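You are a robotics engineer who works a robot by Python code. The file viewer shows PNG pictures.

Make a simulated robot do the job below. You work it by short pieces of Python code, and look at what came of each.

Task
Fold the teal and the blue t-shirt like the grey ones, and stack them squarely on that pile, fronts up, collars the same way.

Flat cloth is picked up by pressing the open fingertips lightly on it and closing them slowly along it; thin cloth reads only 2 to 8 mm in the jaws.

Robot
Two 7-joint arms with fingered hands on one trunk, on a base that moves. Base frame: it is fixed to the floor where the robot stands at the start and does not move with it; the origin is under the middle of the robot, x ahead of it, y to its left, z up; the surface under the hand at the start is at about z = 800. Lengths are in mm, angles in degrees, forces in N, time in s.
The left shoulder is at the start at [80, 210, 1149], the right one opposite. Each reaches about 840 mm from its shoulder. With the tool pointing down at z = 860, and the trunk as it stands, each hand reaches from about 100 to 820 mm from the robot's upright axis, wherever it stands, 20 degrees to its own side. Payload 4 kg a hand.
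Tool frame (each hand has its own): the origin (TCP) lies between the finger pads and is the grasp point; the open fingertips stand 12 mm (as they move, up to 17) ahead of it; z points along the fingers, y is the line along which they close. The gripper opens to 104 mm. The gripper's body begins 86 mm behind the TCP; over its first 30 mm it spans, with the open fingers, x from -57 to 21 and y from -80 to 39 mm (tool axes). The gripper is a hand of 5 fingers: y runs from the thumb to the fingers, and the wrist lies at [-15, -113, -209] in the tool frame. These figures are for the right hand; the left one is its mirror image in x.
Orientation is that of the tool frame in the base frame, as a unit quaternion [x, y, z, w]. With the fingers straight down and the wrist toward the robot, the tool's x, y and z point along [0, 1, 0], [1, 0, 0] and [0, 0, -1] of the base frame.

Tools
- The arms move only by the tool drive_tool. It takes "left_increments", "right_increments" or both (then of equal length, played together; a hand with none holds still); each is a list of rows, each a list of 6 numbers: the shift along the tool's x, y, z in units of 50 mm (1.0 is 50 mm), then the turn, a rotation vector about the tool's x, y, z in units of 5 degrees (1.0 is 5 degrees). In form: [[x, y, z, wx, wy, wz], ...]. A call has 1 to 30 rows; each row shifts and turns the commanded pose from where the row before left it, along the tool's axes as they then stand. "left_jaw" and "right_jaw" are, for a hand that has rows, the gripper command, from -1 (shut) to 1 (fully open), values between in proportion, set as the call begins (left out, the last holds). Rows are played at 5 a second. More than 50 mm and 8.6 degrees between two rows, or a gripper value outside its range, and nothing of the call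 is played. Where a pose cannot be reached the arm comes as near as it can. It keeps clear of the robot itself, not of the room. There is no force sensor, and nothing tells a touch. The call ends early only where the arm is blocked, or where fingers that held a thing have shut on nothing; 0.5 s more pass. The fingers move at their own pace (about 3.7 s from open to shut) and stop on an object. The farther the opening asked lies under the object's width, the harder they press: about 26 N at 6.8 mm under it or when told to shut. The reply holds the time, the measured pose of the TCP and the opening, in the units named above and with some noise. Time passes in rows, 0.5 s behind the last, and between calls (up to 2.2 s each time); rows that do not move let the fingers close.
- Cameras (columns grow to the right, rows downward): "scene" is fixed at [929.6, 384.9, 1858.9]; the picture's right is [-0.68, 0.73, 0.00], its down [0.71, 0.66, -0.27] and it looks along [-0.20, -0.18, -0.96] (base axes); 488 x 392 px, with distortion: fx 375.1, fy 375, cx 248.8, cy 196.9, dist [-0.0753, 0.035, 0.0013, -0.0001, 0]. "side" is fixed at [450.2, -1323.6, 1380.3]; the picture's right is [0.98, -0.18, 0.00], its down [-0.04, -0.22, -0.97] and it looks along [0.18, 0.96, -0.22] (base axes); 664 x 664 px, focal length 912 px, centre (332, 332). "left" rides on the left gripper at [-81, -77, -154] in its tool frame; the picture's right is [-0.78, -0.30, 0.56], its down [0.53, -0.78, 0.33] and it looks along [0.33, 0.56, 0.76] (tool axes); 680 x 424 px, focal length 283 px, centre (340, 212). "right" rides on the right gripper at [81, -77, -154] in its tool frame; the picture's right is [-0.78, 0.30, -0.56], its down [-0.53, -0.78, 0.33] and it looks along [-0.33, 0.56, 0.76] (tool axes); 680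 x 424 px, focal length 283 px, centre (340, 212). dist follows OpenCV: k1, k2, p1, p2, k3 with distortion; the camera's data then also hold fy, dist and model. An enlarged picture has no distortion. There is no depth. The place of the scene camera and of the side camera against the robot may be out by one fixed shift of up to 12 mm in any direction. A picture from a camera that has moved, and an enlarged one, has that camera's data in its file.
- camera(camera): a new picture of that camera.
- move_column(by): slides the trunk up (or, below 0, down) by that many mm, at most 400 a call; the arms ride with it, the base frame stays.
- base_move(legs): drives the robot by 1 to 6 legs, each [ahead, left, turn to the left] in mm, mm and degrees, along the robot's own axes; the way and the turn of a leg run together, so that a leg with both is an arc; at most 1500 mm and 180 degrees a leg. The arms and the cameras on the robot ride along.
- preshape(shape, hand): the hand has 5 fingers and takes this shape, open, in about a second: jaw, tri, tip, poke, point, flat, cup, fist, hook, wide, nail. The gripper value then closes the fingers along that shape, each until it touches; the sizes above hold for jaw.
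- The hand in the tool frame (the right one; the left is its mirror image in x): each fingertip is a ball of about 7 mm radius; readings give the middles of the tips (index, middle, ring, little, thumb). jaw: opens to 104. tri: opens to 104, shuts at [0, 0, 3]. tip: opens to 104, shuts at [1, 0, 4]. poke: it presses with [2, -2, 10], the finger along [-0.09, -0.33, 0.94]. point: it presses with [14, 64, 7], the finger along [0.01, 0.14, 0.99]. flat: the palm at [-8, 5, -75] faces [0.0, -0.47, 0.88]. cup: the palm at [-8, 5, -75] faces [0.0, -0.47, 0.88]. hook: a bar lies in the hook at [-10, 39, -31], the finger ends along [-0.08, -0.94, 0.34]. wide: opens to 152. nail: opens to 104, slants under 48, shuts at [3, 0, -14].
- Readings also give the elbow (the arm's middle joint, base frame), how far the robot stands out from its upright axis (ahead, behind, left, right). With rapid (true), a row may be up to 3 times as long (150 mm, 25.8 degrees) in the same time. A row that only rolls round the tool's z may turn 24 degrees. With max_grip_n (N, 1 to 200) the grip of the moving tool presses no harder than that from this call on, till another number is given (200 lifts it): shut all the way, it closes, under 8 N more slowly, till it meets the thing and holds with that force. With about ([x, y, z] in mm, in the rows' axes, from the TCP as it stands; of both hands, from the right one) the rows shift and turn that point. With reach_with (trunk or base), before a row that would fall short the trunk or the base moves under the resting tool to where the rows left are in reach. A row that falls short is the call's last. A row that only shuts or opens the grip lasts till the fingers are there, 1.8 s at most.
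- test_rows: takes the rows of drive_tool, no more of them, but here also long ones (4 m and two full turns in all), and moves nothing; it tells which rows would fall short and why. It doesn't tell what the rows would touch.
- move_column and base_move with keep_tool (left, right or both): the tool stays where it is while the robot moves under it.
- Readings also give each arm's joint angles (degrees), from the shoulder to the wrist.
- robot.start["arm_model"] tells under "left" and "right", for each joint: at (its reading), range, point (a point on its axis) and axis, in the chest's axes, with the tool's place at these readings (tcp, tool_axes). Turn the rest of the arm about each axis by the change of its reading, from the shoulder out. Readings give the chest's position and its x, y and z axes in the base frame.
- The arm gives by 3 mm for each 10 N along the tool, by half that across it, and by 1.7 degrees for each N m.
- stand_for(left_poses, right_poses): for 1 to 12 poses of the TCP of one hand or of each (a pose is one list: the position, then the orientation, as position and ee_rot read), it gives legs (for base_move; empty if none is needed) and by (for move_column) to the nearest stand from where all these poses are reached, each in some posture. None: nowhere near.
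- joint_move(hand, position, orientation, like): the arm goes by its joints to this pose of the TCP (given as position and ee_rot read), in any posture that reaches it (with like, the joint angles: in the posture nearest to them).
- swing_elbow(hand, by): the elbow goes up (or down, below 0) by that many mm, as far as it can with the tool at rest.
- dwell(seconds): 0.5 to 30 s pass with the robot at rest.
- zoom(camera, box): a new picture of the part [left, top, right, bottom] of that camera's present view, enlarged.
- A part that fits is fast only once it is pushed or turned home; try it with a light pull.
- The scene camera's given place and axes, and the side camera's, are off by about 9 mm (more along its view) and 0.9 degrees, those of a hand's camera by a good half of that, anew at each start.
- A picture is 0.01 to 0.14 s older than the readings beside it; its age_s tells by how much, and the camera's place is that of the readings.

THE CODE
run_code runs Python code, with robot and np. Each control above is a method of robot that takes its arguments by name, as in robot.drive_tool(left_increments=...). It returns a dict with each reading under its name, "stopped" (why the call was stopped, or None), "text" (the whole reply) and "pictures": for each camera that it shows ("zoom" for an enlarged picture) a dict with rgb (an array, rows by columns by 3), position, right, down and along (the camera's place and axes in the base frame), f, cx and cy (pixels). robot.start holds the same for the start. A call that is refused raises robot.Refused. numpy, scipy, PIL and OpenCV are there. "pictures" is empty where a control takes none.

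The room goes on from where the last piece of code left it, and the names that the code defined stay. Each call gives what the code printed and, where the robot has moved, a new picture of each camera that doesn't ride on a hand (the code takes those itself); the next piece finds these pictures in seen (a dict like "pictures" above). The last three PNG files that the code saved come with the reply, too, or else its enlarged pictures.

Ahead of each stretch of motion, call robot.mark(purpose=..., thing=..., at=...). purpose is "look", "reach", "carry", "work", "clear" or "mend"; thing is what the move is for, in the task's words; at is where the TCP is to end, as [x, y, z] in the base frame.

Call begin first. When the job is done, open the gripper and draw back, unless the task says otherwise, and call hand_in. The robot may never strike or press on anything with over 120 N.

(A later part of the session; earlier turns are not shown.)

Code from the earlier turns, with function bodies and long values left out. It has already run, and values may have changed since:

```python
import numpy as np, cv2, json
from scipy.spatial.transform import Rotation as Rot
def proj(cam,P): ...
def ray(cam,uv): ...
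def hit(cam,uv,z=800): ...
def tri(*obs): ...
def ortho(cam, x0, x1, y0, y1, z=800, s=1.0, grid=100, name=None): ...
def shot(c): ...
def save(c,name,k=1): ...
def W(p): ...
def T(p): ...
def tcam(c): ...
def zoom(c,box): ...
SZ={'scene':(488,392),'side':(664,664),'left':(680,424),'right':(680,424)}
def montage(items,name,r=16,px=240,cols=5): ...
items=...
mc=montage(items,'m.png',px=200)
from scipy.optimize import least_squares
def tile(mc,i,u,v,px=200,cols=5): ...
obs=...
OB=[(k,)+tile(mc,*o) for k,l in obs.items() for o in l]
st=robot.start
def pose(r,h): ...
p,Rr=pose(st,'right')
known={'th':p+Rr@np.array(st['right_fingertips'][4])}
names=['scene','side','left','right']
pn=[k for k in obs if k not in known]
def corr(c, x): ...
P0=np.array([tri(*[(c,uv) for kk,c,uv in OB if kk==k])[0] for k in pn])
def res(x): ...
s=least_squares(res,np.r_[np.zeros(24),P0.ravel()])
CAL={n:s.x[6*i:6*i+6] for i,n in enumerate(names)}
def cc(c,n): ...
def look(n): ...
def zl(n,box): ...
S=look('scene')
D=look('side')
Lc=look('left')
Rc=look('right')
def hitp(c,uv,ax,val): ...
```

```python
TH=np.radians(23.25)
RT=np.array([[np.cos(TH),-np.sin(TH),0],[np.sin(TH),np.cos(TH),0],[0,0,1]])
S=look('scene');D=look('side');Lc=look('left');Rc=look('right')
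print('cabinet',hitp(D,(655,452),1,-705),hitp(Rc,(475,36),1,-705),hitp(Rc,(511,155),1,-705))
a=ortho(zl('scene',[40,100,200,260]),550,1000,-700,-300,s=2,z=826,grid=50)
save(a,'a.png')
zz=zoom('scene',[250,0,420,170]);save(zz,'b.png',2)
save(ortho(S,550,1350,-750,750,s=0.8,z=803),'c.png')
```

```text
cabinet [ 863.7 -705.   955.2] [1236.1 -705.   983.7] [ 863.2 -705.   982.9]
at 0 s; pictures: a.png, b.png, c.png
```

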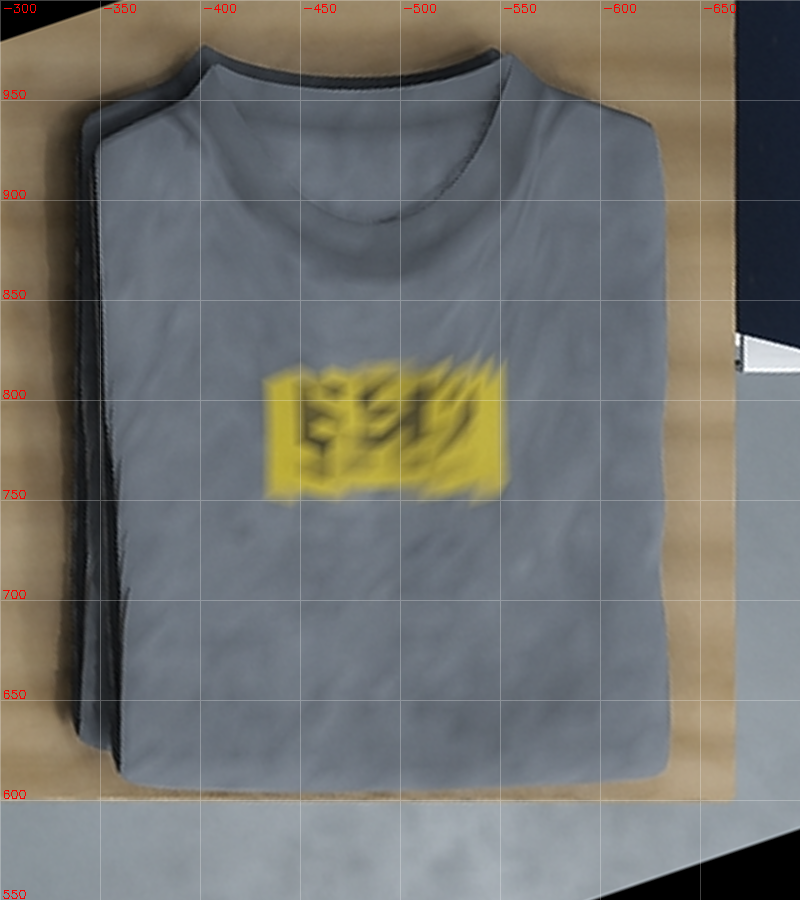

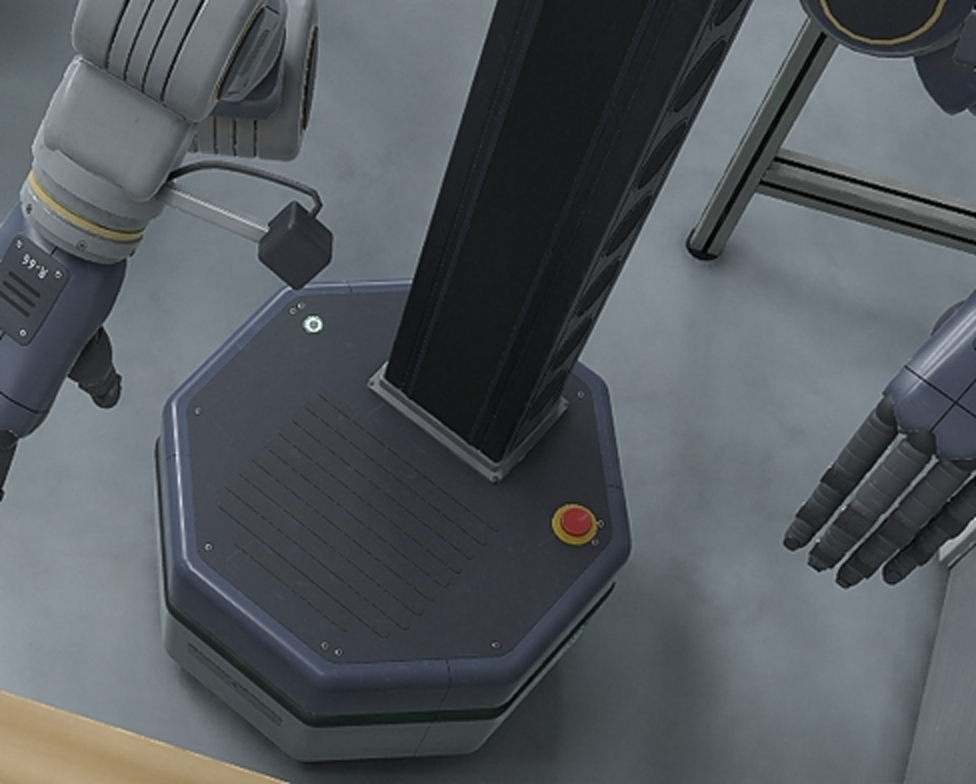

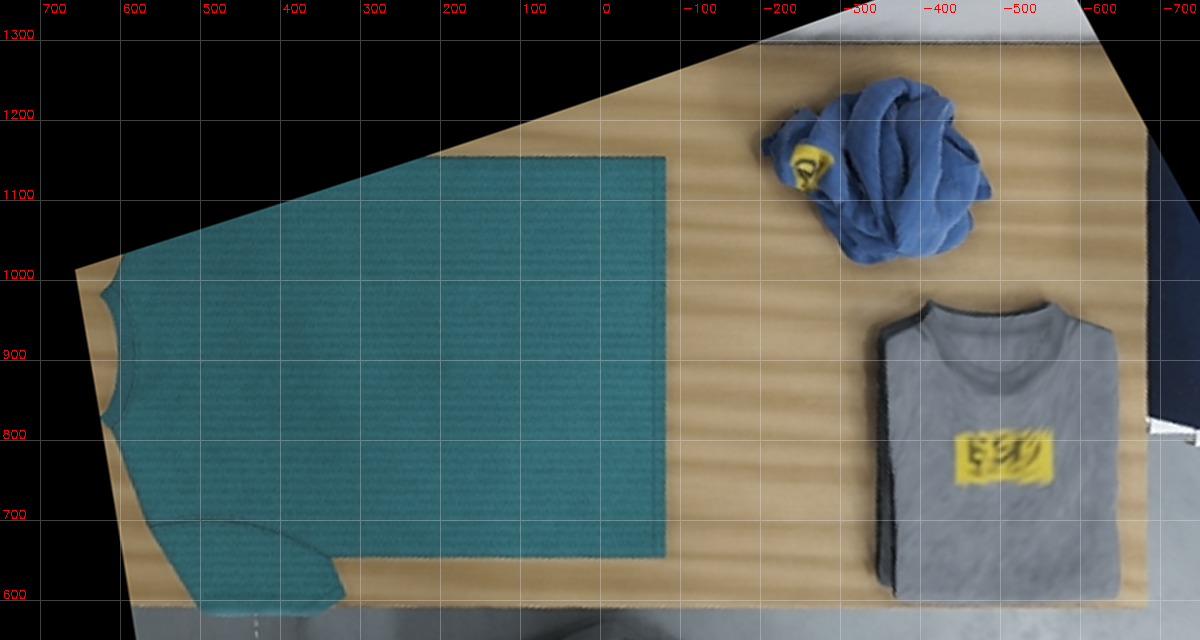

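```python
zc=corr(zz,CAL['scene'])
for zt in (200,250,300,350):
    pts=[hit(zc,(u/2,v/2),zt) for u,v in [(165,405),(170,565),(315,695),(520,680),(630,545),(290,285)]]
    print(zt,[p[:2].round().tolist() for p in pts],'col',hit(zc,(386/2,375/2),zt)[:2],hit(zc,(497/2,465/2),zt)[:2])
AM=st['arm_model']
def fk(h,q):
    m=AM[h]; R=np.eye(3); t=np.zeros(3); pts=[]
    for i in range(7):
        ax=np.array(m['axis'][i],float);ax/=np.linalg.norm(ax); p=np.array(m['point'][i],float)
        pts.append(R@p+t)
        Ri=Rot.from_rotvec(ax*np.radians(q[i]-m['at'][i])).as_matrix()
        t=R@(p-Ri@p)+t; R=R@Ri
    return R@np.array(m['tcp'])+t, R@np.array(m['tool_axes']).T, np.array(pts)
def ik(h,p,R,q0,w=0.02,elb=None):
    m=AM[h]; lo,hi=np.array(m['range'],float).T
    def f(q):
        pp,RR,pts=fk(h,q)
        r=list(pp-p)+list(Rot.from_matrix(RR@R.T).as_rotvec()*300)+list(w*(q-q0))
        return np.array(r)
    s=least_squares(f,np.clip(q0,lo+1,hi-1),bounds=(lo+0.5,hi-0.5),max_nfev=60)
    return s.x,np.linalg.norm(s.fun[:6]),fk(h,s.x)[2]
def RO(yaw=0,pitch=0,roll=0):
    # table frame: fingers down, y along yaw; pitch>0 leans the fingers forward (away from the wrist side)
    R0=np.array([[0,1,0],[1,0,0],[0,0,-1]],float).T
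    return Rot.from_euler('z',yaw,degrees=True).as_matrix()@Rot.from_euler('y',-pitch,degrees=True).as_matrix()@Rot.from_euler('x',roll,degrees=True).as_matrix()@R0
r=robot.test_rows(left_increments=[[-2,3,1,0,0,0]],right_increments=[[-4,-2,1,0,0,0]])
print(r)
def Q(R): return Rot.from_matrix(RT@R).as_quat().tolist()
def PO(p,R): return W(p).tolist()+Q(R)
r=robot.stand_for(left_poses=[PO([635,495,815],RO()),PO([870,495,830],RO())],right_poses=[PO([680,-55,815],RO()),PO([860,-55,830],RO())]);print(r['text'])
r=robot.stand_for(left_poses=[PO([1240,430,815],RO()),PO([830,430,830],RO())],right_poses=[PO([1130,-55,815],RO()),PO([950,-55,830],RO())]);print(r['text'])
```

```text
200 [[81.0, -263.0], [227.0, -127.0], [238.0, 90.0], [77.0, 242.0], [-132.0, 233.0], [-134.0, -261.0]] col [-116.9 -102.7] [-111.1   62.5]
250 [[107.0, -244.0], [248.0, -112.0], [259.0, 99.0], [103.0, 247.0], [-100.0, 237.0], [-103.0, -241.0]] col [-85.5 -88. ] [-79.9  72.2]
300 [[132.0, -224.0], [269.0, -96.0], [280.0, 108.0], [128.0, 251.0], [-68.0, 242.0], [-71.0, -222.0]] col [-54.  -73.3] [-48.6  81.9]
350 [[157.0, -205.0], [290.0, -81.0], [300.0, 117.0], [154.0, 255.0], [-36.0, 247.0], [-39.0, -202.0]] col [-22.6 -58.6] [-17.4  91.6]
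{'stopped': None, 'text': 'left hand would fall short: row 1 (row 1: joint 1, 2 at its end (1 is at the shoulder); short by 26.0 mm and 0.0 degrees; another posture of the arm reaches the last pose; with reach_with the robot looks for a place from which the rows are in reach)\nleft fingertips at the last pose, as now bent (base frame): [[494.0, 272.0, 995.0], [495.0, 289.0, 994.0], [496.0, 306.0, 998.0], [493.0, 321.0, 1017.0], [377.0, 278.0, 996.0]]\nright fingertips at the last pose, as now bent (base frame): [[552.0, -150.0, 1003.0], [553.0, -167.0, 1002.0], [553.0, -184.0, 1006.0], [551.0, -199.0, 1025.0], [435.0, -156.0, 1004.0]]', 'left hand would fall short': 'row 1 (row 1: joint 1, 2 at its end (1 is at the shoulder); short by 26.0 mm and 0.0 degrees; another posture of the arm reaches the last pose; with reach_with the robot looks for a place from which the rows are in reach)', 'left fingertips at the last pose, as now bent (base frame)': [[494.0, 272.0, 995.0], [495.0, 289.0, 994.0], [496.0, 306.0, 998.0], [493.0, 321.0, 1017.0], [377.0, 278.0, 996.0]], 'right fingertips at the last pose, as now bent (base frame)': [[552.0, -150.0, 1003.0], [553.0, -167.0, 1002.0], [553.0, -184.0, 1006.0], [551.0, -199.0, 1025.0], [435.0, -156.0, 1004.0]], 'pictures': {}}
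legs: [[225.0, 225.0, 0.0]]
by: 0.0
legs: [[525.0, 300.0, 0.0]]
by: 0.0
at 0 s; pictures: scene, side
```

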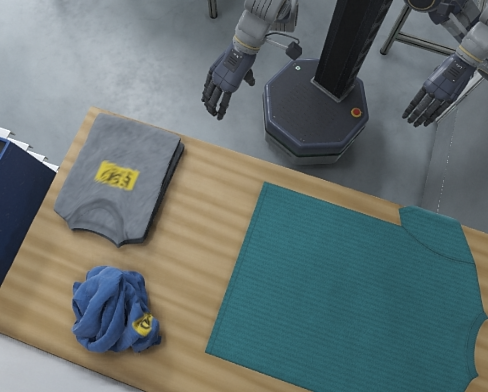

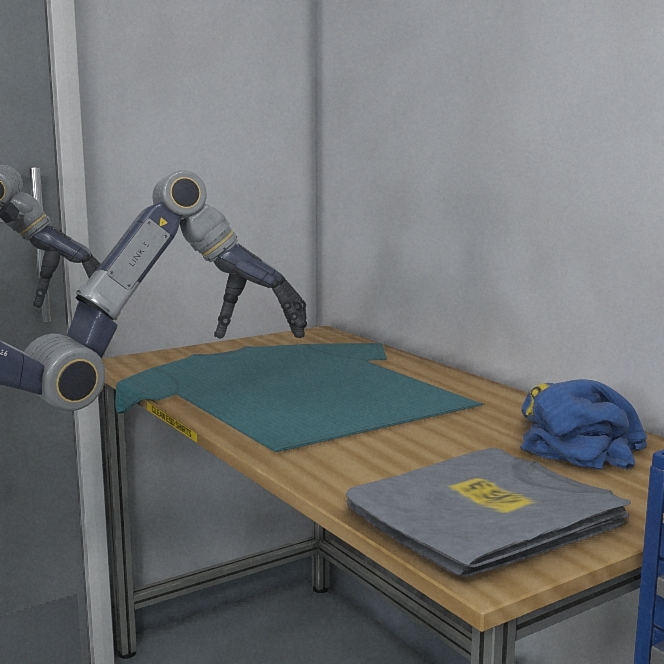

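```python
def chest_T(a,b,hd=0,z=1148.4):
    Rz=Rot.from_euler('z',hd,degrees=True).as_matrix()
    return np.array([a,b,z])+Rz@np.array([2,2,0]),Rz
def postures(h,p,R,stand,n=None):
    c,Rc_=chest_T(*stand); pl=Rc_.T@(np.array(p,float)-c); Rl=Rc_.T@R
    m=AM[h]; lo,hi=np.array(m['range'],float).T; out=[]
    sg=1 if h=='left' else -1
    for az in range(-30,106,15):
        best=None
        for q3,q5,q6 in ((-40,30,-80),(-90,60,-50),(0,0,-90)):
            q0=np.array([az,60,q3*(1 if h=='left' else 1),70,q5,q6,0.])
            for s3 in (1,-1):
                q1=q0.copy();q1[2]*=s3;q1[4]*=s3
                def f(x):
                    pp,RR,_=fk(h,np.r_[az,x]); return np.r_[pp-pl,Rot.from_matrix(RR@Rl.T).as_rotvec()*300]
                s=least_squares(f,q1[1:],bounds=(np.r_[0,lo[2:]],hi[1:]),max_nfev=30)
                if s.cost<1:
                    q=np.r_[az,s.x]
                    if not any(np.abs(q-o[0]).max()<3 for o in out):
                        out.append((q,np.minimum(q-lo,hi-q).min(),c+Rc_@fk(h,q)[2][3]))
    return out
def show(h,p,R,stand):
    print(h,p,stand)
    for q,mg,e in postures(h,p,R,stand): print('  ',q.round(),round(mg),e.round())
show('left',[635,495,815],RO(),(250,150,0,1250))
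show('left',[870,495,850],RO(),(250,150,0,1250))
show('right',[680,-55,815],RO(),(250,150,0,1250))
show('left',[1235,430,815],RO(),(520,150,0,1250))
show('left',[830,430,830],RO(),(520,150,0,1250))
```

```text
left [635, 495, 815] (250, 150, 0, 1250)
   [ -30.   56.  122.  105.  -10.  -78. -101.] 25 [ 542.  218. 1093.]
   [ -15.   74.  133.  105.  -21.  -72. -123.] 14 [ 609.  270. 1184.]
   [  75.   88. -146.  105.   -6.  -26.  107.] 1 [ 397.  653. 1257.]
   [  90.   75. -134.  105.   18.  -28.   63.] 13 [ 315.  654. 1189.]
   [ 105.   58. -122.  105.   33.  -38.   26.] 2 [ 247.  606. 1099.]
left [870, 495, 850] (250, 150, 0, 1250)
   [-15.  60.  85.  63. -28. -59. -60.] 56 [ 574.  274. 1097.]
   [  0.  39.  36.  63.  -2. -65. -35.] 50 [ 508.  349. 1009.]
   [  0.  92. 144.  63. -67. -31. -94.] 3 [ 629.  348. 1278.]
   [ 15.  36.   8.  63.  10. -64. -24.] 51 [484. 399. 996.]
   [ 30.  37. -19.  63.  20. -62. -15.] 53 [469. 448. 999.]
   [ 45.  43. -50.  63.  33. -57.  -2.] 58 [ 458.  510. 1024.]
right [680, -55, 815] (250, 150, 0, 1250)
   [  45.   84. -142.  106.   10.  -47.  115.] 5 [ 533. -281. 1236.]
   [  60.   70. -130.  106.   12.  -51.   88.] 17 [ 460. -316. 1160.]
   [  75.   52. -121.  106.   11.  -56.   61.] 26 [ 376. -298. 1071.]
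   [  90.   33. -116.  106.    9.  -60.   35.] 17 [ 312. -228. 1001.]
   [ 105.   19. -118.  106.    6.  -61.   19.] 2 [ 285. -160.  970.]
left [1235, 430, 815] (520, 150, 0, 1250)
   [  0.  56.  40.  26. -18. -43. -25.] 24 [ 841.  347. 1072.]
   [ 15.  55. -24.  26.  24. -42.  -6.] 24 [ 824.  429. 1063.]
left [830, 430, 830] (520, 150, 0, 1250)
   [ -30.   71.  144.  122.   -6.  -81. -127.] 3 [ 844.  206. 1169.]
   [ 105.   69. -143.  122.    2.  -40.   64.] 2 [ 514.  633. 1158.]
at 0 s; pictures: none, as the robot has not moved
```

```python
def zero_model(h):
    m=AM[h]; R=np.eye(3); t=np.zeros(3); pts=[];axs=[]
    for i in range(7):
        ax=np.array(m['axis'][i],float);ax/=np.linalg.norm(ax); p=np.array(m['point'][i],float)
        pts.append(R@p+t);axs.append(R@ax)
        Ri=Rot.from_rotvec(ax*np.radians(-m['at'][i])).as_matrix()
        t=R@(p-Ri@p)+t; R=R@Ri
    return np.array(pts),np.array(axs),R@np.array(m['tcp'])+t,R@np.array(m['tool_axes']).T
np.set_printoptions(precision=2)
for h in('left','right'):
    for x in zero_model(h): print(x)
```

```text
[[  77.5   207.9    70.6 ]
 [  77.57  208.09    0.6 ]
 [  77.78  208.26  -89.38]
 [  58.19  208.65 -299.41]
 [  78.38  208.88 -395.37]
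 [  78.75  209.23 -599.38]
 [  78.87  209.34 -669.4 ]]
[[-0. -0.  1.]
 [-0. -1. -0.]
 [-0. -0.  1.]
 [-0. -1. -0.]
 [-0. -0.  1.]
 [ 0. -1. -0.]
 [-0. -0.  1.]]
[  43.88  194.67 -834.84]
[[-0.   0.8 -0.6]
 [ 1.   0.   0. ]
 [ 0.  -0.6 -0.8]]
[[  77.5  -212.1    69.9 ]
 [  77.73 -211.95   -0.1 ]
 [  77.89 -211.88  -90.07]
 [  58.38 -211.44 -300.12]
 [  78.59 -211.3  -396.02]
 [  79.06 -210.97 -600.01]
 [  79.22 -210.84 -670.03]]
[[ 0.  0. -1.]
 [-0. -1. -0.]
 [ 0.  0. -1.]
 [ 0. -1. -0.]
 [ 0.  0. -1.]
 [ 0. -1. -0.]
 [ 0.  0. -1.]]
[  44.29 -195.6  -835.48]
[[ 0.   0.8 -0.6]
 [ 1.   0.   0. ]
 [ 0.  -0.6 -0.8]]
at 0 s; pictures: none, as the robot has not moved
```

```python
ZM={h:zero_model(h) for h in('left','right')}
def Ry_(t): c,s=np.cos(t),np.sin(t); return np.array([[c,0,s],[0,1,0],[-s,0,c]])
LO,HI=np.array(AM['left']['range'],float).T
def zyz(R,sg):
    # R = Rz(a) Ry(-b) Rz(c), branch sg = sign of b ; R (...,3,3)
    b=np.arccos(np.clip(R[...,2,2],-1,1))*sg; s=-sg
    a=np.arctan2(R[...,1,2]*s,R[...,0,2]*s); c=np.arctan2(R[...,2,1]*s,-R[...,2,0]*s)
    return a,b,c
def aik(h,p,R,stand,sw=np.arange(-180,180,5),s2=1,s6=-1):
    c,Rc_=chest_T(*stand); pl=Rc_.T@(np.array(p,float)-c); Rl=Rc_.T@R
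    pts,axs,tcp,R0=ZM[h]; Sh=pts[1]; sg=1 if h=='left' else -1
    Rt=Rl@R0.T; Wr=pl-Rt@(tcp-pts[5]); v=Wr-Sh; d=np.linalg.norm(v)
    l=np.hypot(20,300); ph=np.arctan2(20,300)
    if d>2*l*0.9975: return None
    q4=2*np.arccos(d/2/l)-2*ph
    E0=np.array([-20,0,-300.]); R4=Ry_(-q4); v0=E0+R4@np.array([20,0,-300.])
    n=v/d; n0=v0/np.linalg.norm(v0); e0=E0-n0*(E0@n0); e0/=np.linalg.norm(e0)
    dn=np.array([0,0,-1.]);dn=dn-n*(dn@n);dn/=np.linalg.norm(dn); out=np.cross(n,dn)*sg
    t=np.radians(np.asarray(sw,float))[:,None]; e=np.cos(t)*dn+np.sin(t)*out
    B=np.stack([np.tile(n,(len(e),1)),e,np.cross(n,e)],-1); B0=np.stack([n0,e0,np.cross(n0,e0)],-1)
    Rs=B@B0.T; a1,a2,a3=zyz(Rs,s2); Rw=np.transpose(Rs@R4,(0,2,1))@Rt; a5,a6,a7=zyz(Rw,s6)
    q=np.degrees(np.stack([a1*sg,a2,a3*sg,np.full_like(a1,q4),a5*sg,a6,a7*sg],-1))
    El=(Sh+Rs@E0)@Rc_.T+c
    return q,np.minimum(q-LO,HI-q).min(-1),El,np.asarray(sw)
q,mg,El,sw=aik('left',[870,495,850],RO(),(250,150,0,1250))
i=np.argmax(mg);print(q[i],fk('left',q[i])[0]+chest_T(250,150,0,1250)[0])
def show(h,p,R,stand,step=15):
    r=aik(h,p,R,stand,np.arange(-180,180,step)); print(h,p,stand)
    if r is None: print('   out of reach');return
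    for q,mg,El,sw in zip(*r):
        if mg>0: print('   sw',sw,q.round(),round(mg),El.round())
np.set_printoptions(precision=1)
show('left',[635,495,815],RO(),(250,150,0,1250))
show('left',[635,495,815],RO(),(200,150,0,1300))
show('left',[870,495,850],RO(),(250,150,0,1250))
show('right',[680,-55,815],RO(),(250,150,0,1250))
show('left',[1235,430,815],RO(),(520,150,0,1250))
show('left',[830,430,830],RO(),(520,150,0,1250))
```

```text
[ 47.3   45.57 -56.    62.79  36.28 -55.12   0.21] [870.32 495.28 851.16]
left [635, 495, 815] (250, 150, 0, 1250)
   sw -120 [  -6.   83.  140.  105.  -27.  -67. -135.] 7 [ 626.  316. 1229.]
   sw -105 [ -15.   75.  133.  105.  -22.  -72. -123.] 14 [ 609.  271. 1185.]
   sw -90 [ -23.   66.  126.  105.  -16.  -76. -112.] 21 [ 580.  238. 1137.]
   sw -75 [ -30.   56.  121.  105.   -9.  -78. -100.] 26 [ 540.  217. 1090.]
   sw -60 [-38.  45. 117. 105.  -3. -80. -88.] 30 [ 492.  212. 1046.]
   sw -45 [-46.  34. 114. 105.   4. -79. -76.] 33 [ 440.  221. 1008.]
   sw -30 [-55.  23. 113. 105.  11. -78. -64.] 34 [386. 245. 978.]
   sw -15 [-73.  13. 120. 105.  17. -75. -52.] 27 [336. 283. 960.]
   sw 75 [ 106.   56. -121.  105.   33.  -40.   22.] 1 [ 242.  599. 1090.]
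   sw 90 [  99.   66. -126.  105.   29.  -33.   40.] 8 [ 271.  633. 1137.]
   sw 105 [  91.   75. -133.  105.   20.  -28.   61.] 14 [ 311.  653. 1185.]
   sw 120 [  82.   83. -140.  105.    6.  -26.   87.] 7 [ 359.  659. 1229.]
left [635, 495, 815] (200, 150, 0, 1300)
   sw -120 [  -7.   76.  140.   90.  -24.  -58. -129.] 7 [ 571.  310. 1243.]
   sw -105 [ -15.   69.  132.   90.  -20.  -62. -117.] 15 [ 550.  271. 1204.]
   sw -90 [ -22.   60.  124.   90.  -14.  -65. -106.] 23 [ 520.  243. 1162.]
   sw -75 [-29.  51. 117.  90.  -8. -67. -95.] 30 [ 481.  228. 1120.]
   sw -60 [-35.  42. 111.  90.  -2. -68. -83.] 36 [ 437.  227. 1081.]
   sw -45 [-40.  32. 105.  90.   4. -67. -72.] 42 [ 390.  241. 1048.]
   sw -30 [-45.  21.  98.  90.  10. -66. -60.] 49 [ 344.  267. 1022.]
   sw -15 [-48.  11.  90.  90.  16. -64. -49.] 51 [ 302.  305. 1006.]
   sw 0 [ 32.   1.  -0.  90.  21. -60. -37.] 55 [ 267.  352. 1000.]
   sw 45 [ 104.   32. -105.   90.   32.  -45.   -2.] 3 [ 222.  512. 1048.]
   sw 60 [  99.   42. -111.   90.   33.  -40.   11.] 8 [ 231.  560. 1081.]
   sw 75 [  93.   51. -117.   90.   32.  -34.   26.] 14 [ 251.  599. 1120.]
   sw 90 [  86.   60. -124.   90.   27.  -29.   44.] 21 [ 282.  627. 1162.]
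   sw 105 [  79.   69. -132.   90.   18.  -24.   66.] 15 [ 320.  642. 1204.]
   sw 120 [  71.   76. -140.   90.    5.  -22.   92.] 7 [ 364.  643. 1243.]
left [870, 495, 850] (250, 150, 0, 1250)
   sw -135 [ -2.  90. 139.  63. -64. -34. -92.] 8 [ 629.  335. 1268.]
   sw -120 [ -8.  85. 127.  63. -57. -41. -85.] 20 [ 625.  305. 1235.]
   sw -105 [-12.  78. 115.  63. -49. -47. -79.] 32 [ 615.  283. 1196.]
   sw -90 [-14.  71. 102.  63. -40. -53. -71.] 45 [ 600.  271. 1155.]
   sw -75 [-15.  63.  90.  63. -32. -57. -64.] 57 [ 582.  271. 1114.]
   sw -60 [-14.  55.  77.  63. -23. -61. -56.] 54 [ 561.  282. 1075.]
   sw -45 [-10.  48.  62.  63. -14. -63. -47.] 52 [ 539.  304. 1042.]
   sw -30 [ -4.  42.  44.  63.  -5. -65. -39.] 50 [ 517.  334. 1017.]
   sw -15 [  6.  37.  23.  63.   4. -65. -30.] 50 [ 496.  371. 1001.]
   sw 0 [ 19.  36.   0.  63.  13. -64. -21.] 51 [479. 413. 995.]
   sw 15 [ 32.  37. -23.  63.  22. -61. -13.] 54 [ 467.  456. 1001.]
   sw 30 [ 42.  42. -44.  63.  31. -58.  -5.] 57 [ 459.  497. 1017.]
   sw 45 [ 49.  48. -62.  63.  39. -54.   3.] 58 [ 457.  535. 1042.]
   sw 60 [ 53.  55. -77.  63.  47. -48.  10.] 54 [ 461.  566. 1075.]
   sw 75 [ 54.  63. -90.  63.  55. -42.  17.] 53 [ 471.  587. 1114.]
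   sw 90 [  53.   71. -102.   63.   63.  -35.   23.] 45 [ 486.  599. 1155.]
   sw 105 [  50.   78. -115.   63.   71.  -28.   29.] 32 [ 504.  599. 1196.]
   sw 120 [  46.   85. -127.   63.   79.  -21.   34.] 20 [ 525.  588. 1235.]
   sw 135 [  41.   90. -139.   63.   90.  -13.   37.] 8 [ 548.  566. 1268.]
right [680, -55, 815] (250, 150, 0, 1250)
   sw -120 [ -42.   83.  141.  106.  -12.  -50. -115.] 6 [ 544.  150. 1228.]
   sw -105 [ -51.   75.  134.  106.  -12.  -53. -100.] 13 [ 503.  177. 1184.]
   sw -90 [-59.  66. 127. 106. -12. -55. -85.] 20 [ 459.  187. 1137.]
   sw -75 [-67.  56. 122. 106. -11. -57. -71.] 25 [ 413.  180. 1090.]
   sw -60 [-75.  45. 118. 106.  -9. -60. -57.] 29 [ 370.  157. 1046.]
   sw -45 [-83.  35. 116. 106.  -7. -61. -43.] 24 [ 333.  118. 1008.]
   sw -30 [-94.  24. 116. 106.  -4. -62. -30.] 13 [303.  67. 979.]
   sw 30 [  99.   24. -116.  106.    7.  -61.   24.] 8 [ 292. -185.  979.]
   sw 45 [  88.   35. -116.  106.    9.  -59.   38.] 19 [ 318. -238. 1008.]
   sw 60 [  80.   45. -118.  106.   11.  -57.   52.] 27 [ 352. -280. 1046.]
   sw 75 [  72.   56. -122.  106.   12.  -55.   66.] 25 [ 393. -306. 1090.]
   sw 90 [  64.   66. -127.  106.   12.  -52.   81.] 20 [ 437. -317. 1137.]
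   sw 105 [  56.   75. -134.  106.   12.  -50.   96.] 13 [ 483. -310. 1184.]
   sw 120 [  47.   83. -141.  106.   10.  -48.  112.] 6 [ 526. -287. 1228.]
left [1235, 430, 815] (520, 150, 0, 1250)
   sw -135 [  -0.   76.  138.   26. -101.  -26.  -43.] 9 [ 895.  345. 1194.]
   sw -120 [ -3.  74. 124.  26. -86. -29. -43.] 23 [ 890.  330. 1178.]
   sw -105 [ -4.  71. 110.  26. -73. -32. -42.] 24 [ 883.  320. 1158.]
   sw -90 [ -5.  67.  96.  26. -60. -35. -40.] 24 [ 875.  316. 1137.]
   sw -75 [ -5.  64.  81.  26. -48. -38. -36.] 24 [ 865.  318. 1117.]
   sw -60 [ -4.  61.  66.  26. -36. -40. -32.] 24 [ 856.  325. 1097.]
   sw -45 [ -2.  58.  50.  26. -25. -42. -28.] 24 [ 846.  337. 1080.]
   sw -30 [  1.  56.  34.  26. -14. -43. -23.] 24 [ 838.  355. 1068.]
   sw -15 [  5.  54.  17.  26.  -3. -44. -18.] 24 [ 831.  375. 1060.]
   sw 0 [  9.  54.  -0.  26.   8. -44. -13.] 24 [ 827.  397. 1057.]
   sw 15 [ 13.  54. -17.  26.  19. -43.  -9.] 24 [ 824.  420. 1060.]
   sw 30 [ 17.  56. -34.  26.  30. -41.  -4.] 24 [ 824.  441. 1068.]
   sw 45 [ 20.  58. -50.  26.  42. -39.   0.] 24 [ 827.  460. 1080.]
   sw 60 [ 22.  61. -66.  26.  54. -37.   4.] 24 [ 831.  475. 1097.]
   sw 75 [ 23.  64. -81.  26.  66. -34.   7.] 24 [ 838.  485. 1117.]
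   sw 90 [ 23.  67. -96.  26.  79. -31.   9.] 24 [ 847.  489. 1137.]
   sw 105 [  23.   71. -110.   26.   93.  -27.    9.] 24 [ 856.  487. 1158.]
   sw 120 [  21.   74. -124.   26.  109.  -24.    8.] 23 [ 865.  480. 1178.]
   sw 135 [  19.   76. -138.   26.  127.  -21.    4.] 9 [ 875.  468. 1194.]
left [830, 430, 830] (520, 150, 0, 1250)
   sw -105 [ -25.   74.  145.  122.   -8.  -80. -132.] 2 [ 859.  224. 1185.]
   sw -90 [ -37.   66.  142.  122.   -3.  -82. -119.] 5 [ 818.  182. 1145.]
   sw -75 [ -48.   58.  140.  122.    2.  -82. -105.] 7 [ 765.  156. 1105.]
   sw -60 [-61.  50. 140. 122.   8. -81. -92.] 7 [ 706.  146. 1068.]
   sw -45 [-75.  41. 143. 122.  13. -78. -79.] 4 [ 643.  154. 1036.]
   sw 105 [  97.   74. -145.  122.   -4.  -40.   78.] 2 [ 551.  649. 1185.]
at 0 s; pictures: none, as the robot has not moved
```

```python
from scipy.interpolate import PchipInterpolator, CubicSpline
from scipy.spatial.transform import Slerp
last=dict(st); cmd={}
def meas(h,r=None):
    r=r or last; p,R=pose(r,h); return T(p),RT.T@R
def sync(hs=('left','right')):
    for h in hs: cmd[h]=meas(h)
def stand_now():
    x,y,hd=last['robot x, y, heading']; p=T([x,y,0]); return (p[0],p[1],hd-np.degrees(TH),last['chest position'][2])
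def ypr(R):
    e=Rot.from_matrix(R@RO().T).as_euler('ZYX',degrees=True); return np.array([e[0],-e[1],e[2]])
def upd(r):
    last.update({k:v for k,v in r.items() if k!='pictures'}); return r
def rep(r=None):
    if r is not None: print('t',r.get('time_s'),'stopped',r.get('stopped'))
    for h in('left','right'):
        p,R=meas(h); print(' ',h,p,'ypr',ypr(R),'err',p-cmd[h][0],'gap',last[h+'_finger_gap'],'elb',T(last[h+'_elbow']).round(),'q',np.round(last[h+'_joint angles']))
    print('  stand',np.array(stand_now()))
def incs(h,poses):
    p,R=cmd[h]; rows=[]
    for p2,R2 in poses:
        rows.append(list(R.T@(np.array(p2,float)-p)/50)+list(Rot.from_matrix(R.T@R2).as_rotvec(degrees=True)/5)); p,R=np.array(p2,float),R2
    return [[float(x) for x in r] for r in rows]
def jaw(g): return float(np.clip(g/52-1,-1,1))
def plan(L=None,R=None,v=40,w=7.5,n=None,ease=True):
    # waypoints: (p) or (p,Rmat); both hands share the waypoint parameter
    H={h:x for h,x in(('left',L),('right',R)) if x is not None}; K=len(next(iter(H.values())))
    f={};seg=np.full(K,1e-3);PP={}
    for h,wp in H.items():
        assert len(wp)==K
        P=[cmd[h][0]];Rs=[cmd[h][1]]
        for x in wp:
            if isinstance(x,tuple) and len(x)==2: P.append(np.array(x[0],float));Rs.append(x[1])
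            else: P.append(np.array(x,float));Rs.append(Rs[-1])
        P=np.array(P);Rs=Rot.from_matrix(np.array(Rs));PP[h]=(P,Rs)
        seg=np.maximum(seg,np.maximum(np.linalg.norm(np.diff(P,axis=0),axis=1)/v,np.degrees((Rs[:-1].inv()*Rs[1:]).magnitude())/w))
    t=np.r_[0,np.cumsum(seg)]
    N=n or max(1,int(np.ceil(t[-1]+(1.5 if ease else 0))))
    while True:
        wgt=np.ones(N)
        if ease and N>=4: wgt[0]=wgt[-1]=0.4; wgt[1]=min(wgt[1],0.85); wgt[-2]=min(wgt[-2],0.85)
        s=np.minimum(np.cumsum(wgt)/wgt.sum()*t[-1],t[-1]); out={}
        for h,(P,Rs) in PP.items():
            out[h]=list(zip(PchipInterpolator(t,P)(s),Slerp(t,Rs)(s).as_matrix()))
        ok=all(max(np.linalg.norm(r[:3]) for r in incs(h,o))<0.99 and max(np.linalg.norm(r[3:]) for r in incs(h,o))<1.7 for h,o in out.items())
        if ok: return out
        N+=1
def test(pl):
    N=len(next(iter(pl.values())))
    if N>30:
        idx=np.unique(np.linspace(0,N-1,30).round().astype(int)); pl={h:[o[i] for i in idx] for h,o in pl.items()}
    r=robot.test_rows(**{h+'_increments':incs(h,o) for h,o in pl.items()})
    return ' | '.join(l for l in r['text'].split('\n') if 'fingertips' not in l)
def play(pl,lj=None,rj=None,check=True,quiet=False,**kw):
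    if check:
        tx=test(pl)
        if 'short' in tx: print('NOT PLAYED:',tx); raise RuntimeError('short')
    N=len(next(iter(pl.values())))
    for i in range(0,N,30):
        a={h+'_increments':incs(h,o[i:i+30]) for h,o in pl.items()}
        if lj is not None and i==0: a['left_jaw']=jaw(lj)
        if rj is not None and i==0: a['right_jaw']=jaw(rj)
        r=upd(robot.drive_tool(**a,**kw))
        for h,o in pl.items(): cmd[h]=(np.array(o[i:i+30][-1][0],float),o[i:i+30][-1][1])
        if r['stopped']:
            print(r['text']); sync(); rep(r); raise RuntimeError('stopped')
    if not quiet: rep(r)
    return r
def go(L=None,R=None,lj=None,rj=None,v=40,w=7.5,n=None,ease=True,**kw): return play(plan(L,R,v,w,n,ease),lj,rj,**kw)
def mark(pu,th,p): robot.mark(purpose=pu,thing=th,at=[float(x) for x in W(p)])
def leg_to(a,b,hd):
    a0,b0,h0,_=stand_now(); d=np.array([a-a0,b-b0]); t=np.radians(hd-h0); h=np.radians(h0)
    dl=np.array([[np.cos(h),np.sin(h)],[-np.sin(h),np.cos(h)]])@d
    if abs(t)>1e-3:
        A=np.array([[np.sin(t),-(1-np.cos(t))],[1-np.cos(t),np.sin(t)]])/t; dl=np.linalg.solve(A,dl)
    return [float(dl[0]),float(dl[1]),float(hd-h0)]
def base(a,b,hd=0,**kw):
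    r=upd(robot.base_move(legs=[leg_to(a,b,hd)],**kw)); sync(); rep(r); return r
def column(z,**kw):
    r=upd(robot.move_column(by=float(z-last['chest position'][2]),**kw)); sync(); rep(r); return r
sync()
for stn in [(190,100,0,1300)]:
    show('left',[635,495,815],RO(),stn,20);show('left',[870,495,830],RO(),stn,30)
    show('right',[680,-55,815],RO(),stn,20);show('right',[860,-55,830],RO(),stn,30)
print(leg_to(200,100,0))
mark('reach','teal t-shirt',[635,495,900])
column(1280)
base(200,100,0)
```

```text
left [635, 495, 815] (190, 100, 0, 1300)
   sw -120 [   2.   76.  137.   83.  -32.  -57. -127.] 10 [ 565.  309. 1243.]
   sw -100 [  -7.   66.  125.   83.  -24.  -63. -114.] 22 [ 545.  261. 1190.]
   sw -80 [ -14.   55.  114.   83.  -14.  -68. -100.] 33 [ 507.  231. 1134.]
   sw -60 [-20.  42. 103.  83.  -4. -70. -86.] 44 [ 456.  222. 1082.]
   sw -40 [-22.  29.  89.  83.   6. -70. -72.] 45 [ 397.  237. 1039.]
   sw -20 [-15.  16.  68.  83.  16. -67. -58.] 48 [ 339.  272. 1010.]
   sw 0 [ 38.   8.  -0.  83.  25. -63. -44.] 52 [ 287.  324. 1001.]
   sw 20 [ 92.  16. -68.  83.  33. -56. -31.] 15 [ 248.  386. 1010.]
   sw 40 [ 99.  29. -89.  83.  40. -48. -18.] 8 [ 227.  451. 1039.]
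   sw 60 [  97.   42. -103.   83.   45.  -39.   -4.] 10 [ 226.  512. 1082.]
   sw 80 [  91.   55. -114.   83.   47.  -30.   13.] 16 [ 246.  560. 1134.]
   sw 100 [  84.   66. -125.   83.   41.  -21.   35.] 22 [ 284.  590. 1190.]
   sw 120 [  75.   76. -137.   83.   18.  -14.   75.] 10 [ 335.  598. 1243.]
left [870, 495, 830] (190, 100, 0, 1300)
   sw -120 [ 14.  68. 123.  17. -80. -32. -57.] 15 [ 547.  364. 1198.]
   sw -90 [ 13.  64.  94.  17. -53. -36. -54.] 15 [ 537.  351. 1170.]
   sw -60 [ 14.  60.  64.  17. -28. -39. -48.] 15 [ 521.  354. 1141.]
   sw -30 [ 17.  56.  33.  17.  -3. -40. -42.] 15 [ 502.  371. 1121.]
   sw 0 [ 22.  55.  -0.  17.  21. -39. -35.] 15 [ 487.  399. 1113.]
   sw 30 [ 27.  56. -33.  17.  46. -37. -29.] 15 [ 478.  430. 1121.]
   sw 60 [ 31.  60. -64.  17.  73. -33. -25.] 15 [ 479.  456. 1141.]
   sw 90 [ 32.  64. -94.  17. 102. -29. -25.] 15 [ 489.  469. 1170.]
   sw 120 [  30.   68. -123.   17.  136.  -25.  -30.] 15 [ 505.  466. 1198.]
right [680, -55, 815] (190, 100, 0, 1300)
   sw -120 [ -46.   76.  139.   87.  -12.  -35. -105.] 8 [ 467.  110. 1243.]
   sw -100 [-56.  66. 128.  87. -16. -38. -82.] 19 [ 415.  130. 1190.]
   sw -80 [-64.  55. 117.  87. -17. -42. -62.] 30 [ 363.  123. 1134.]
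   sw -60 [-71.  42. 107.  87. -16. -46. -43.] 36 [ 318.   90. 1081.]
   sw -40 [-76.  28.  97.  87. -14. -50. -25.] 31 [ 285.   36. 1037.]
   sw -20 [-76.  15.  82.  87. -10. -53.  -7.] 31 [ 268.  -34. 1009.]
   sw 0 [ -8.   4.   0.  87.  -6. -54.  10.] 60 [ 270. -110.  999.]
   sw 20 [ 61.  15. -82.  87.  -1. -55.  26.] 46 [ 289. -184. 1009.]
   sw 40 [ 61.  28. -97.  87.   4. -55.  43.] 46 [ 323. -246. 1037.]
   sw 60 [  56.   42. -107.   87.    9.  -53.   60.] 40 [ 369. -290. 1081.]
   sw 80 [  49.   55. -117.   87.   13.  -51.   77.] 30 [ 421. -309. 1134.]
   sw 100 [  40.   66. -128.   87.   16.  -47.   95.] 19 [ 473. -303. 1190.]
   sw 120 [  30.   76. -139.   87.   17.  -44.  113.] 8 [ 518. -270. 1243.]
right [860, -55, 830] (190, 100, 0, 1300)
   sw -120 [-24.  73. 127.  42. -75. -20. -46.] 20 [ 529.   22. 1225.]
   sw -90 [-29.  64. 101.  42. -56. -30. -35.] 40 [ 497.   37. 1170.]
   sw -60 [-28.  53.  73.  42. -39. -38. -22.] 40 [ 469.   17. 1114.]
   sw -30 [-20.  44.  39.  42. -22. -44.  -8.] 40 [ 450.  -31. 1073.]
   sw 0 [ -5.  40.  -0.  42.  -4. -46.   7.] 40 [ 447.  -95. 1058.]
   sw 30 [ 10.  44. -39.  42.  13. -45.  22.] 40 [ 461. -158. 1073.]
   sw 60 [ 18.  53. -73.  42.  31. -41.  36.] 40 [ 487. -202. 1114.]
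   sw 90 [  19.   64. -101.   42.   48.  -34.   50.] 40 [ 519. -217. 1170.]
   sw 120 [  14.   73. -127.   42.   65.  -25.   62.] 20 [ 548. -197. 1225.]
[176.4844388025759, 140.81279296902602, 23.45]
t 2.1 stopped None
  left [ 414.2  235.3 1178.1] ypr [-23.1  -0.1  -0.2] err [0. 0. 0.] gap 103.7 elb [ 198.  426. 1145.] q [ -78.  -66.  142.  127.   89. -109.   12.]
  right [ 564.5 -193.7 1185.6] ypr [-23.3  -0.1  -0.2] err [0. 0. 0.] gap 103.7 elb [ 262. -173. 1163.] q [ -34.   71.    5.   67.  -23. -103.   18.]
  stand [  -0.    -1.3  -23.4 1279.7]
t 4.4 stopped None
  left [ 482.2  482.  1178.7] ypr [ 0.  -0.1 -0.2] err [0. 0. 0.] gap 103.7 elb [ 208.  573. 1146.] q [ -78.  -66.  142.  127.   90. -109.   12.]
  right [ 789.7  148.  1186.4] ypr [ 0.  -0.1 -0.2] err [0. 0. 0.] gap 103.7 elb [ 504.   48. 1163.] q [ -34.   71.    5.   67.  -23. -103.   18.]
  stand [ 193.5  100.1   -0.2 1279.7]
at 4 s; pictures: scene, side
```

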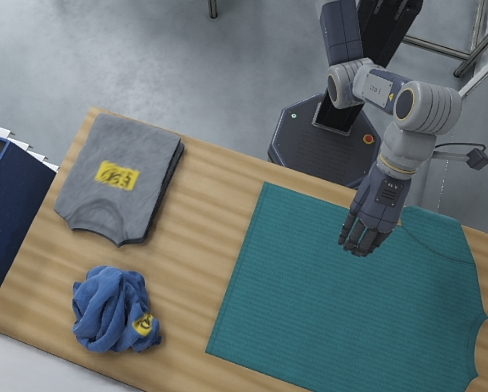

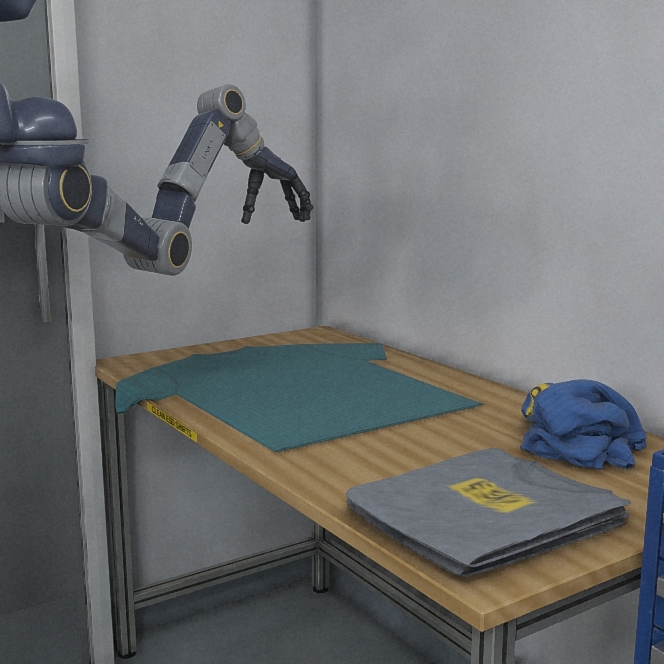

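```python
def armpts(h,q,stn=None):
    c,Rc_=chest_T(*(stn or stand_now())); p,R,pts=fk(h,q); sg=1 if h=='right' else -1
    ex=[p+R@np.array(x)*1.0 for x in ([0,0,0],[-50*sg,70,0],[0,-65,0],[81*sg,-77,-154],[-58*sg,0,-100])]
    return np.array([pts[3],pts[5]]+ex)@Rc_.T+c
def jsim(h,q1,n=21):
    q0=np.array(last[h+'_joint angles']); A=np.array([armpts(h,q0+(q1-q0)*s) for s in np.linspace(0,1,n)])
    return A
for sw in(-20,0,20,40):
    q=aik('left',[640,480,930],RO(),stand_now(),[sw])[0][0]; A=jsim('left',q)
    print(sw,q.round(),'max b',A[...,1].max(0).round(),'min b',A[:,2,1].min().round(),'minz',A[...,2].min().round())
print(A[::2,2].round())
print(robot.test_rows(left_increments=incs('left',[([640,480,930],RO())]))['text'])
```

```text
-20 [ -8.  22.  56. 103.   9. -90. -47.] max b [571. 560. 523. 585. 510. 464. 600.] min b 450.0 minz 861.0
0 [ 36.  14.  -0. 103.  21. -86. -32.] max b [571. 556. 506. 566. 495. 457. 586.] min b 383.0 minz 835.0
20 [ 81.  22. -56. 103.  32. -79. -18.] max b [571. 550. 493. 552. 484. 450. 573.] min b 307.0 minz 853.0
40 [ 94.  37. -79. 103.  41. -70.  -5.] max b [571. 545. 485. 540. 480. 444. 564.] min b 278.0 minz 886.0
[[ 480.  476. 1181.]
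 [ 442.  482. 1090.]
 [ 417.  446. 1012.]
 [ 425.  385.  963.]
 [ 469.  325.  947.]
 [ 534.  287.  960.]
 [ 600.  278.  988.]
 [ 653.  296. 1013.]
 [ 684.  336. 1016.]
 [ 685.  399.  988.]
 [ 640.  480.  931.]]
every row is in reach
left fingertips at the last pose, as now bent (base frame): [[454.0, 710.0, 928.0], [448.0, 726.0, 927.0], [442.0, 742.0, 931.0], [433.0, 754.0, 950.0], [344.0, 669.0, 929.0]]
at 4 s; pictures: scene, side
```

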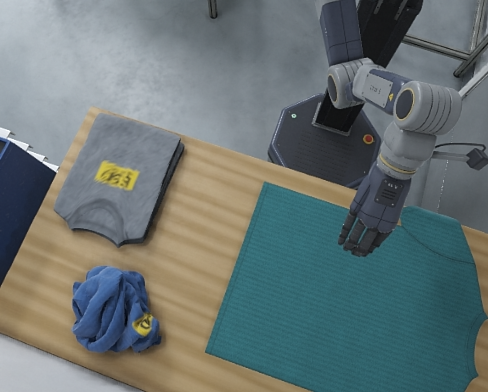

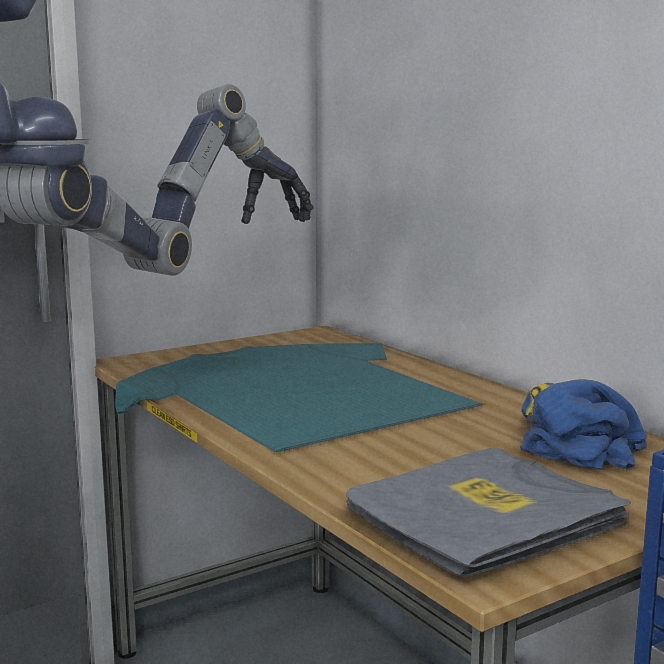

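```python
def jmove(h,p,R,sw,**kw):
    q=aik(h,p,R,stand_now(),[sw],**kw)[0][0]
    r=upd(robot.joint_move(hand=h,position=W(p).tolist(),orientation=Q(R),like=[float(x) for x in q])); cmd[h]=(np.array(p,float),R); rep(r); return r
mark('reach','teal t-shirt',[635,490,830])
jmove('left',[635,490,930],RO(),-15)
go(L=[([635,490,860],RO())],R=[([678,-55,860],RO())],lj=50,rj=44)
print(last['left_fingertips'],last['right_fingertips'])
Lc=look('left');Rc=look('right');save(Lc,'l.png',1.5);save(Rc,'r.png',1.5)
```

```text
t 8.5 stopped None
  left [635.8 489.5 930.2] ypr [ 0. -0.  0.] err [ 0.8 -0.5  0.2] gap 103.7 elb [355. 301. 991.] q [  2.  18.  43. 103.  14. -90. -43.]
  right [ 789.5  147.3 1186.4] ypr [ 0.  -0.1 -0.2] err [-0.2 -0.7  0. ] gap 103.7 elb [ 504.   48. 1163.] q [ -34.   71.    5.   67.  -24. -103.   18.]
  stand [ 193.5   99.9   -0.2 1280.2]
t 12.1 stopped None
  left [635.1 489.5 860. ] ypr [ 0.  -0.1  0.1] err [ 0.1 -0.5  0. ] gap 50.2 elb [319. 298. 983.] q [  0.  11.  44.  95.  18. -76. -45.]
  right [677.2 -55.9 860.2] ypr [ 0.  -0.1 -0.1] err [-0.8 -0.9  0.2] gap 44.1 elb [ 277. -102.  980.] q [-22.   5.  15.  99.  -5. -67.   6.]
  stand [ 193.5   99.9   -0.2 1280.2]
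[[-6.2, 31.5, 3.6], [10.5, 33.4, 4.2], [27.6, 33.2, 0.1], [41.8, 34.5, -12.1], [0.3, -33.0, 3.5]] [[6.3, 28.7, 3.9], [-11.1, 29.6, 3.6], [-26.6, 30.2, -0.3], [-42.8, 32.1, -11.5], [-0.8, -30.3, 2.7]]
at 12 s; pictures: scene, side, l.png, r.png
```

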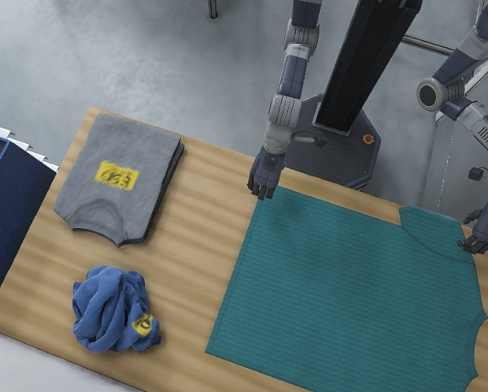

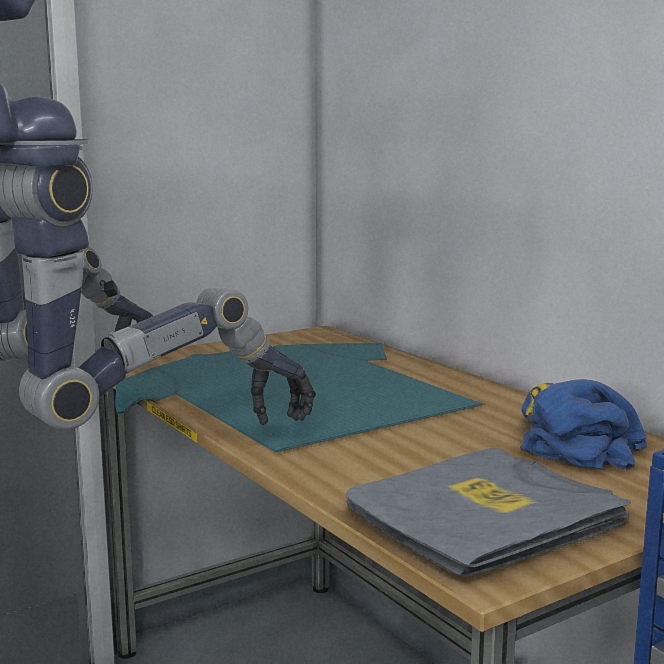

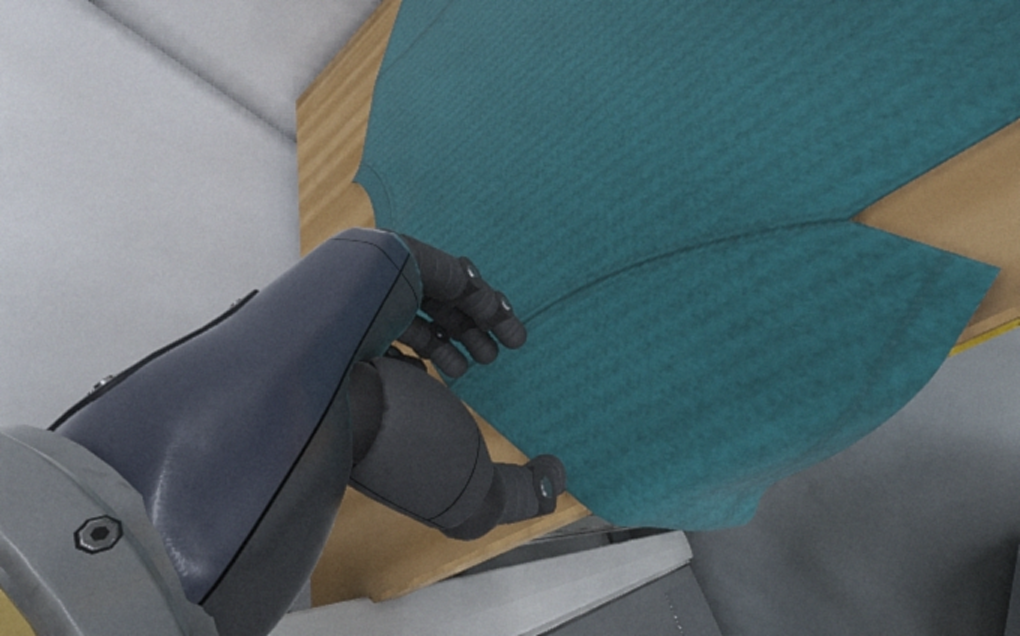

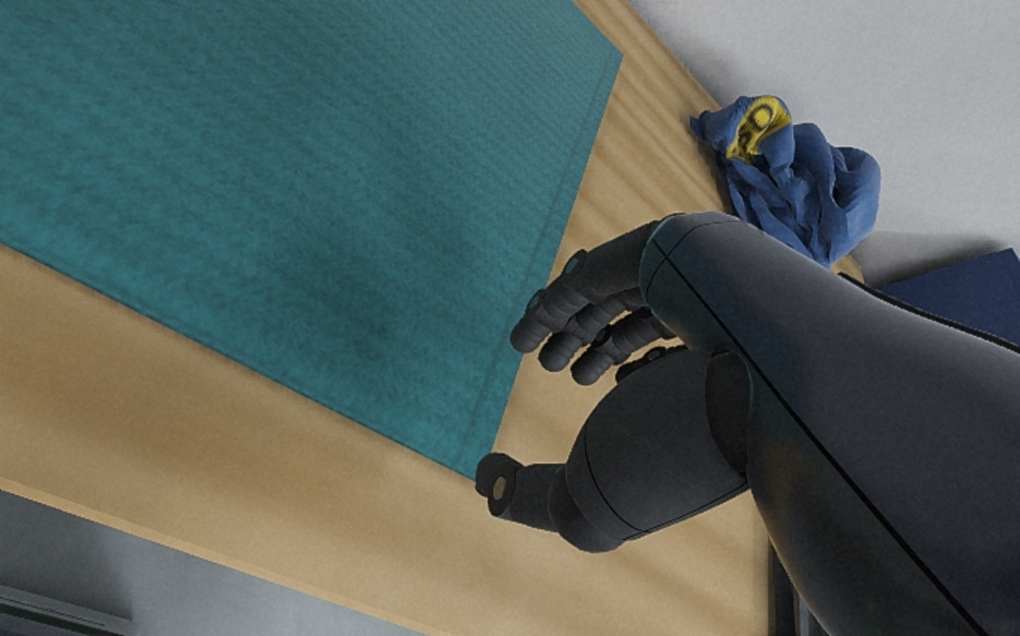

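```python
def tips(h):
    p,R=meas(h); return np.array(last[h+'_fingertips'])@R.T+p
def omark(im,x1,y1,s,pts,col=(255,0,0)):
    for p in pts: cv2.circle(im,(int(round((y1-p[1])*s)),int(round((x1-p[0])*s))),4,col,1)
    return im
a=omark(ortho(Lc,560,800,280,620,z=804,s=1.6,grid=50),800,620,1.6,tips('left'))
b=omark(ortho(Rc,560,800,-150,190,z=804,s=1.6,grid=50),800,190,1.6,tips('right'))
save(np.hstack([a,b]),'a.png')
S=look('scene')
print('armpit',hit(Lc,(852/1.5,219/1.5),803),'sleeve',hit(Lc,(1000/1.5,268/1.5),803),'far hem',hit(Rc,(623/1.5,55/1.5),804))
print(tri((Lc,(852/1.5,219/1.5)),(cc(mc[3],'scene'),(100,97)),(cc(mc[8],'side'),(96,96))))
```

```text
armpit [652.9 334.5 803. ] sleeve [607.3 314.8 803. ] far hem [1163.2  -83.7  804. ]
(array([652.9, 336. , 803.2]), [1.4, 1.5, 0.9])
at 12 s; pictures: a.png
```

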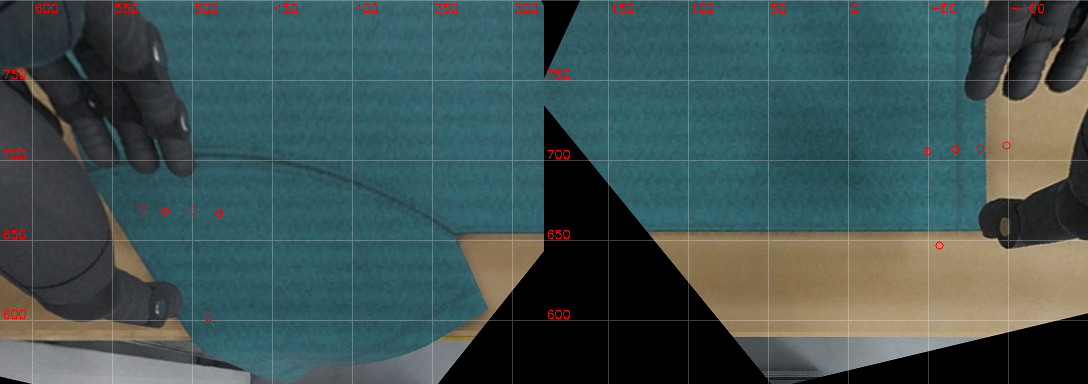

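```python
go(L=[[636,488,822],[636,488,812.5]],R=[[681,-57,822],[681,-57,812.5]],v=12)
print(tips('left'),tips('right'))
def hz(h,name=None,box=(270,170,440,380)):
    z=zl(h,list(box)); 
    if name: save(z,name)
    return z
a=hz('left');b=hz('right');save(np.hstack([a['rgb'],b['rgb']]),'a.png')
save(zl('side',[230,390,330,470]),'b.png')
```

```text
t 13.8 stopped None
  left [636.  487.9 814. ] ypr [0.  0.4 0.1] err [ 0.  -0.1  1.5] gap 50.2 elb [303. 298. 981.] q [ -0.   8.  43.  88.  21. -67. -48.]
  right [679.3 -57.9 813.6] ypr [ 0.   0.1 -0.1] err [-1.7 -0.9  1.1] gap 44.3 elb [ 269. -104.  980.] q [-21.   3.  15.  92.  -5. -58.   7.]
  stand [ 193.5   99.9   -0.2 1280.3]
[[667.5 481.6 810. ]
 [668.9 498.4 810.7]
 [669.2 515.5 814.1]
 [670.4 529.6 826.4]
 [603.  488.2 810.3]] [[ 708.   -51.6  809.7]
 [ 708.9  -69.   810.1]
 [ 709.5  -84.5  814. ]
 [ 711.4 -100.6  825.2]
 [ 649.   -58.7  810.9]]
at 14 s; pictures: scene, side, a.png, b.png
```

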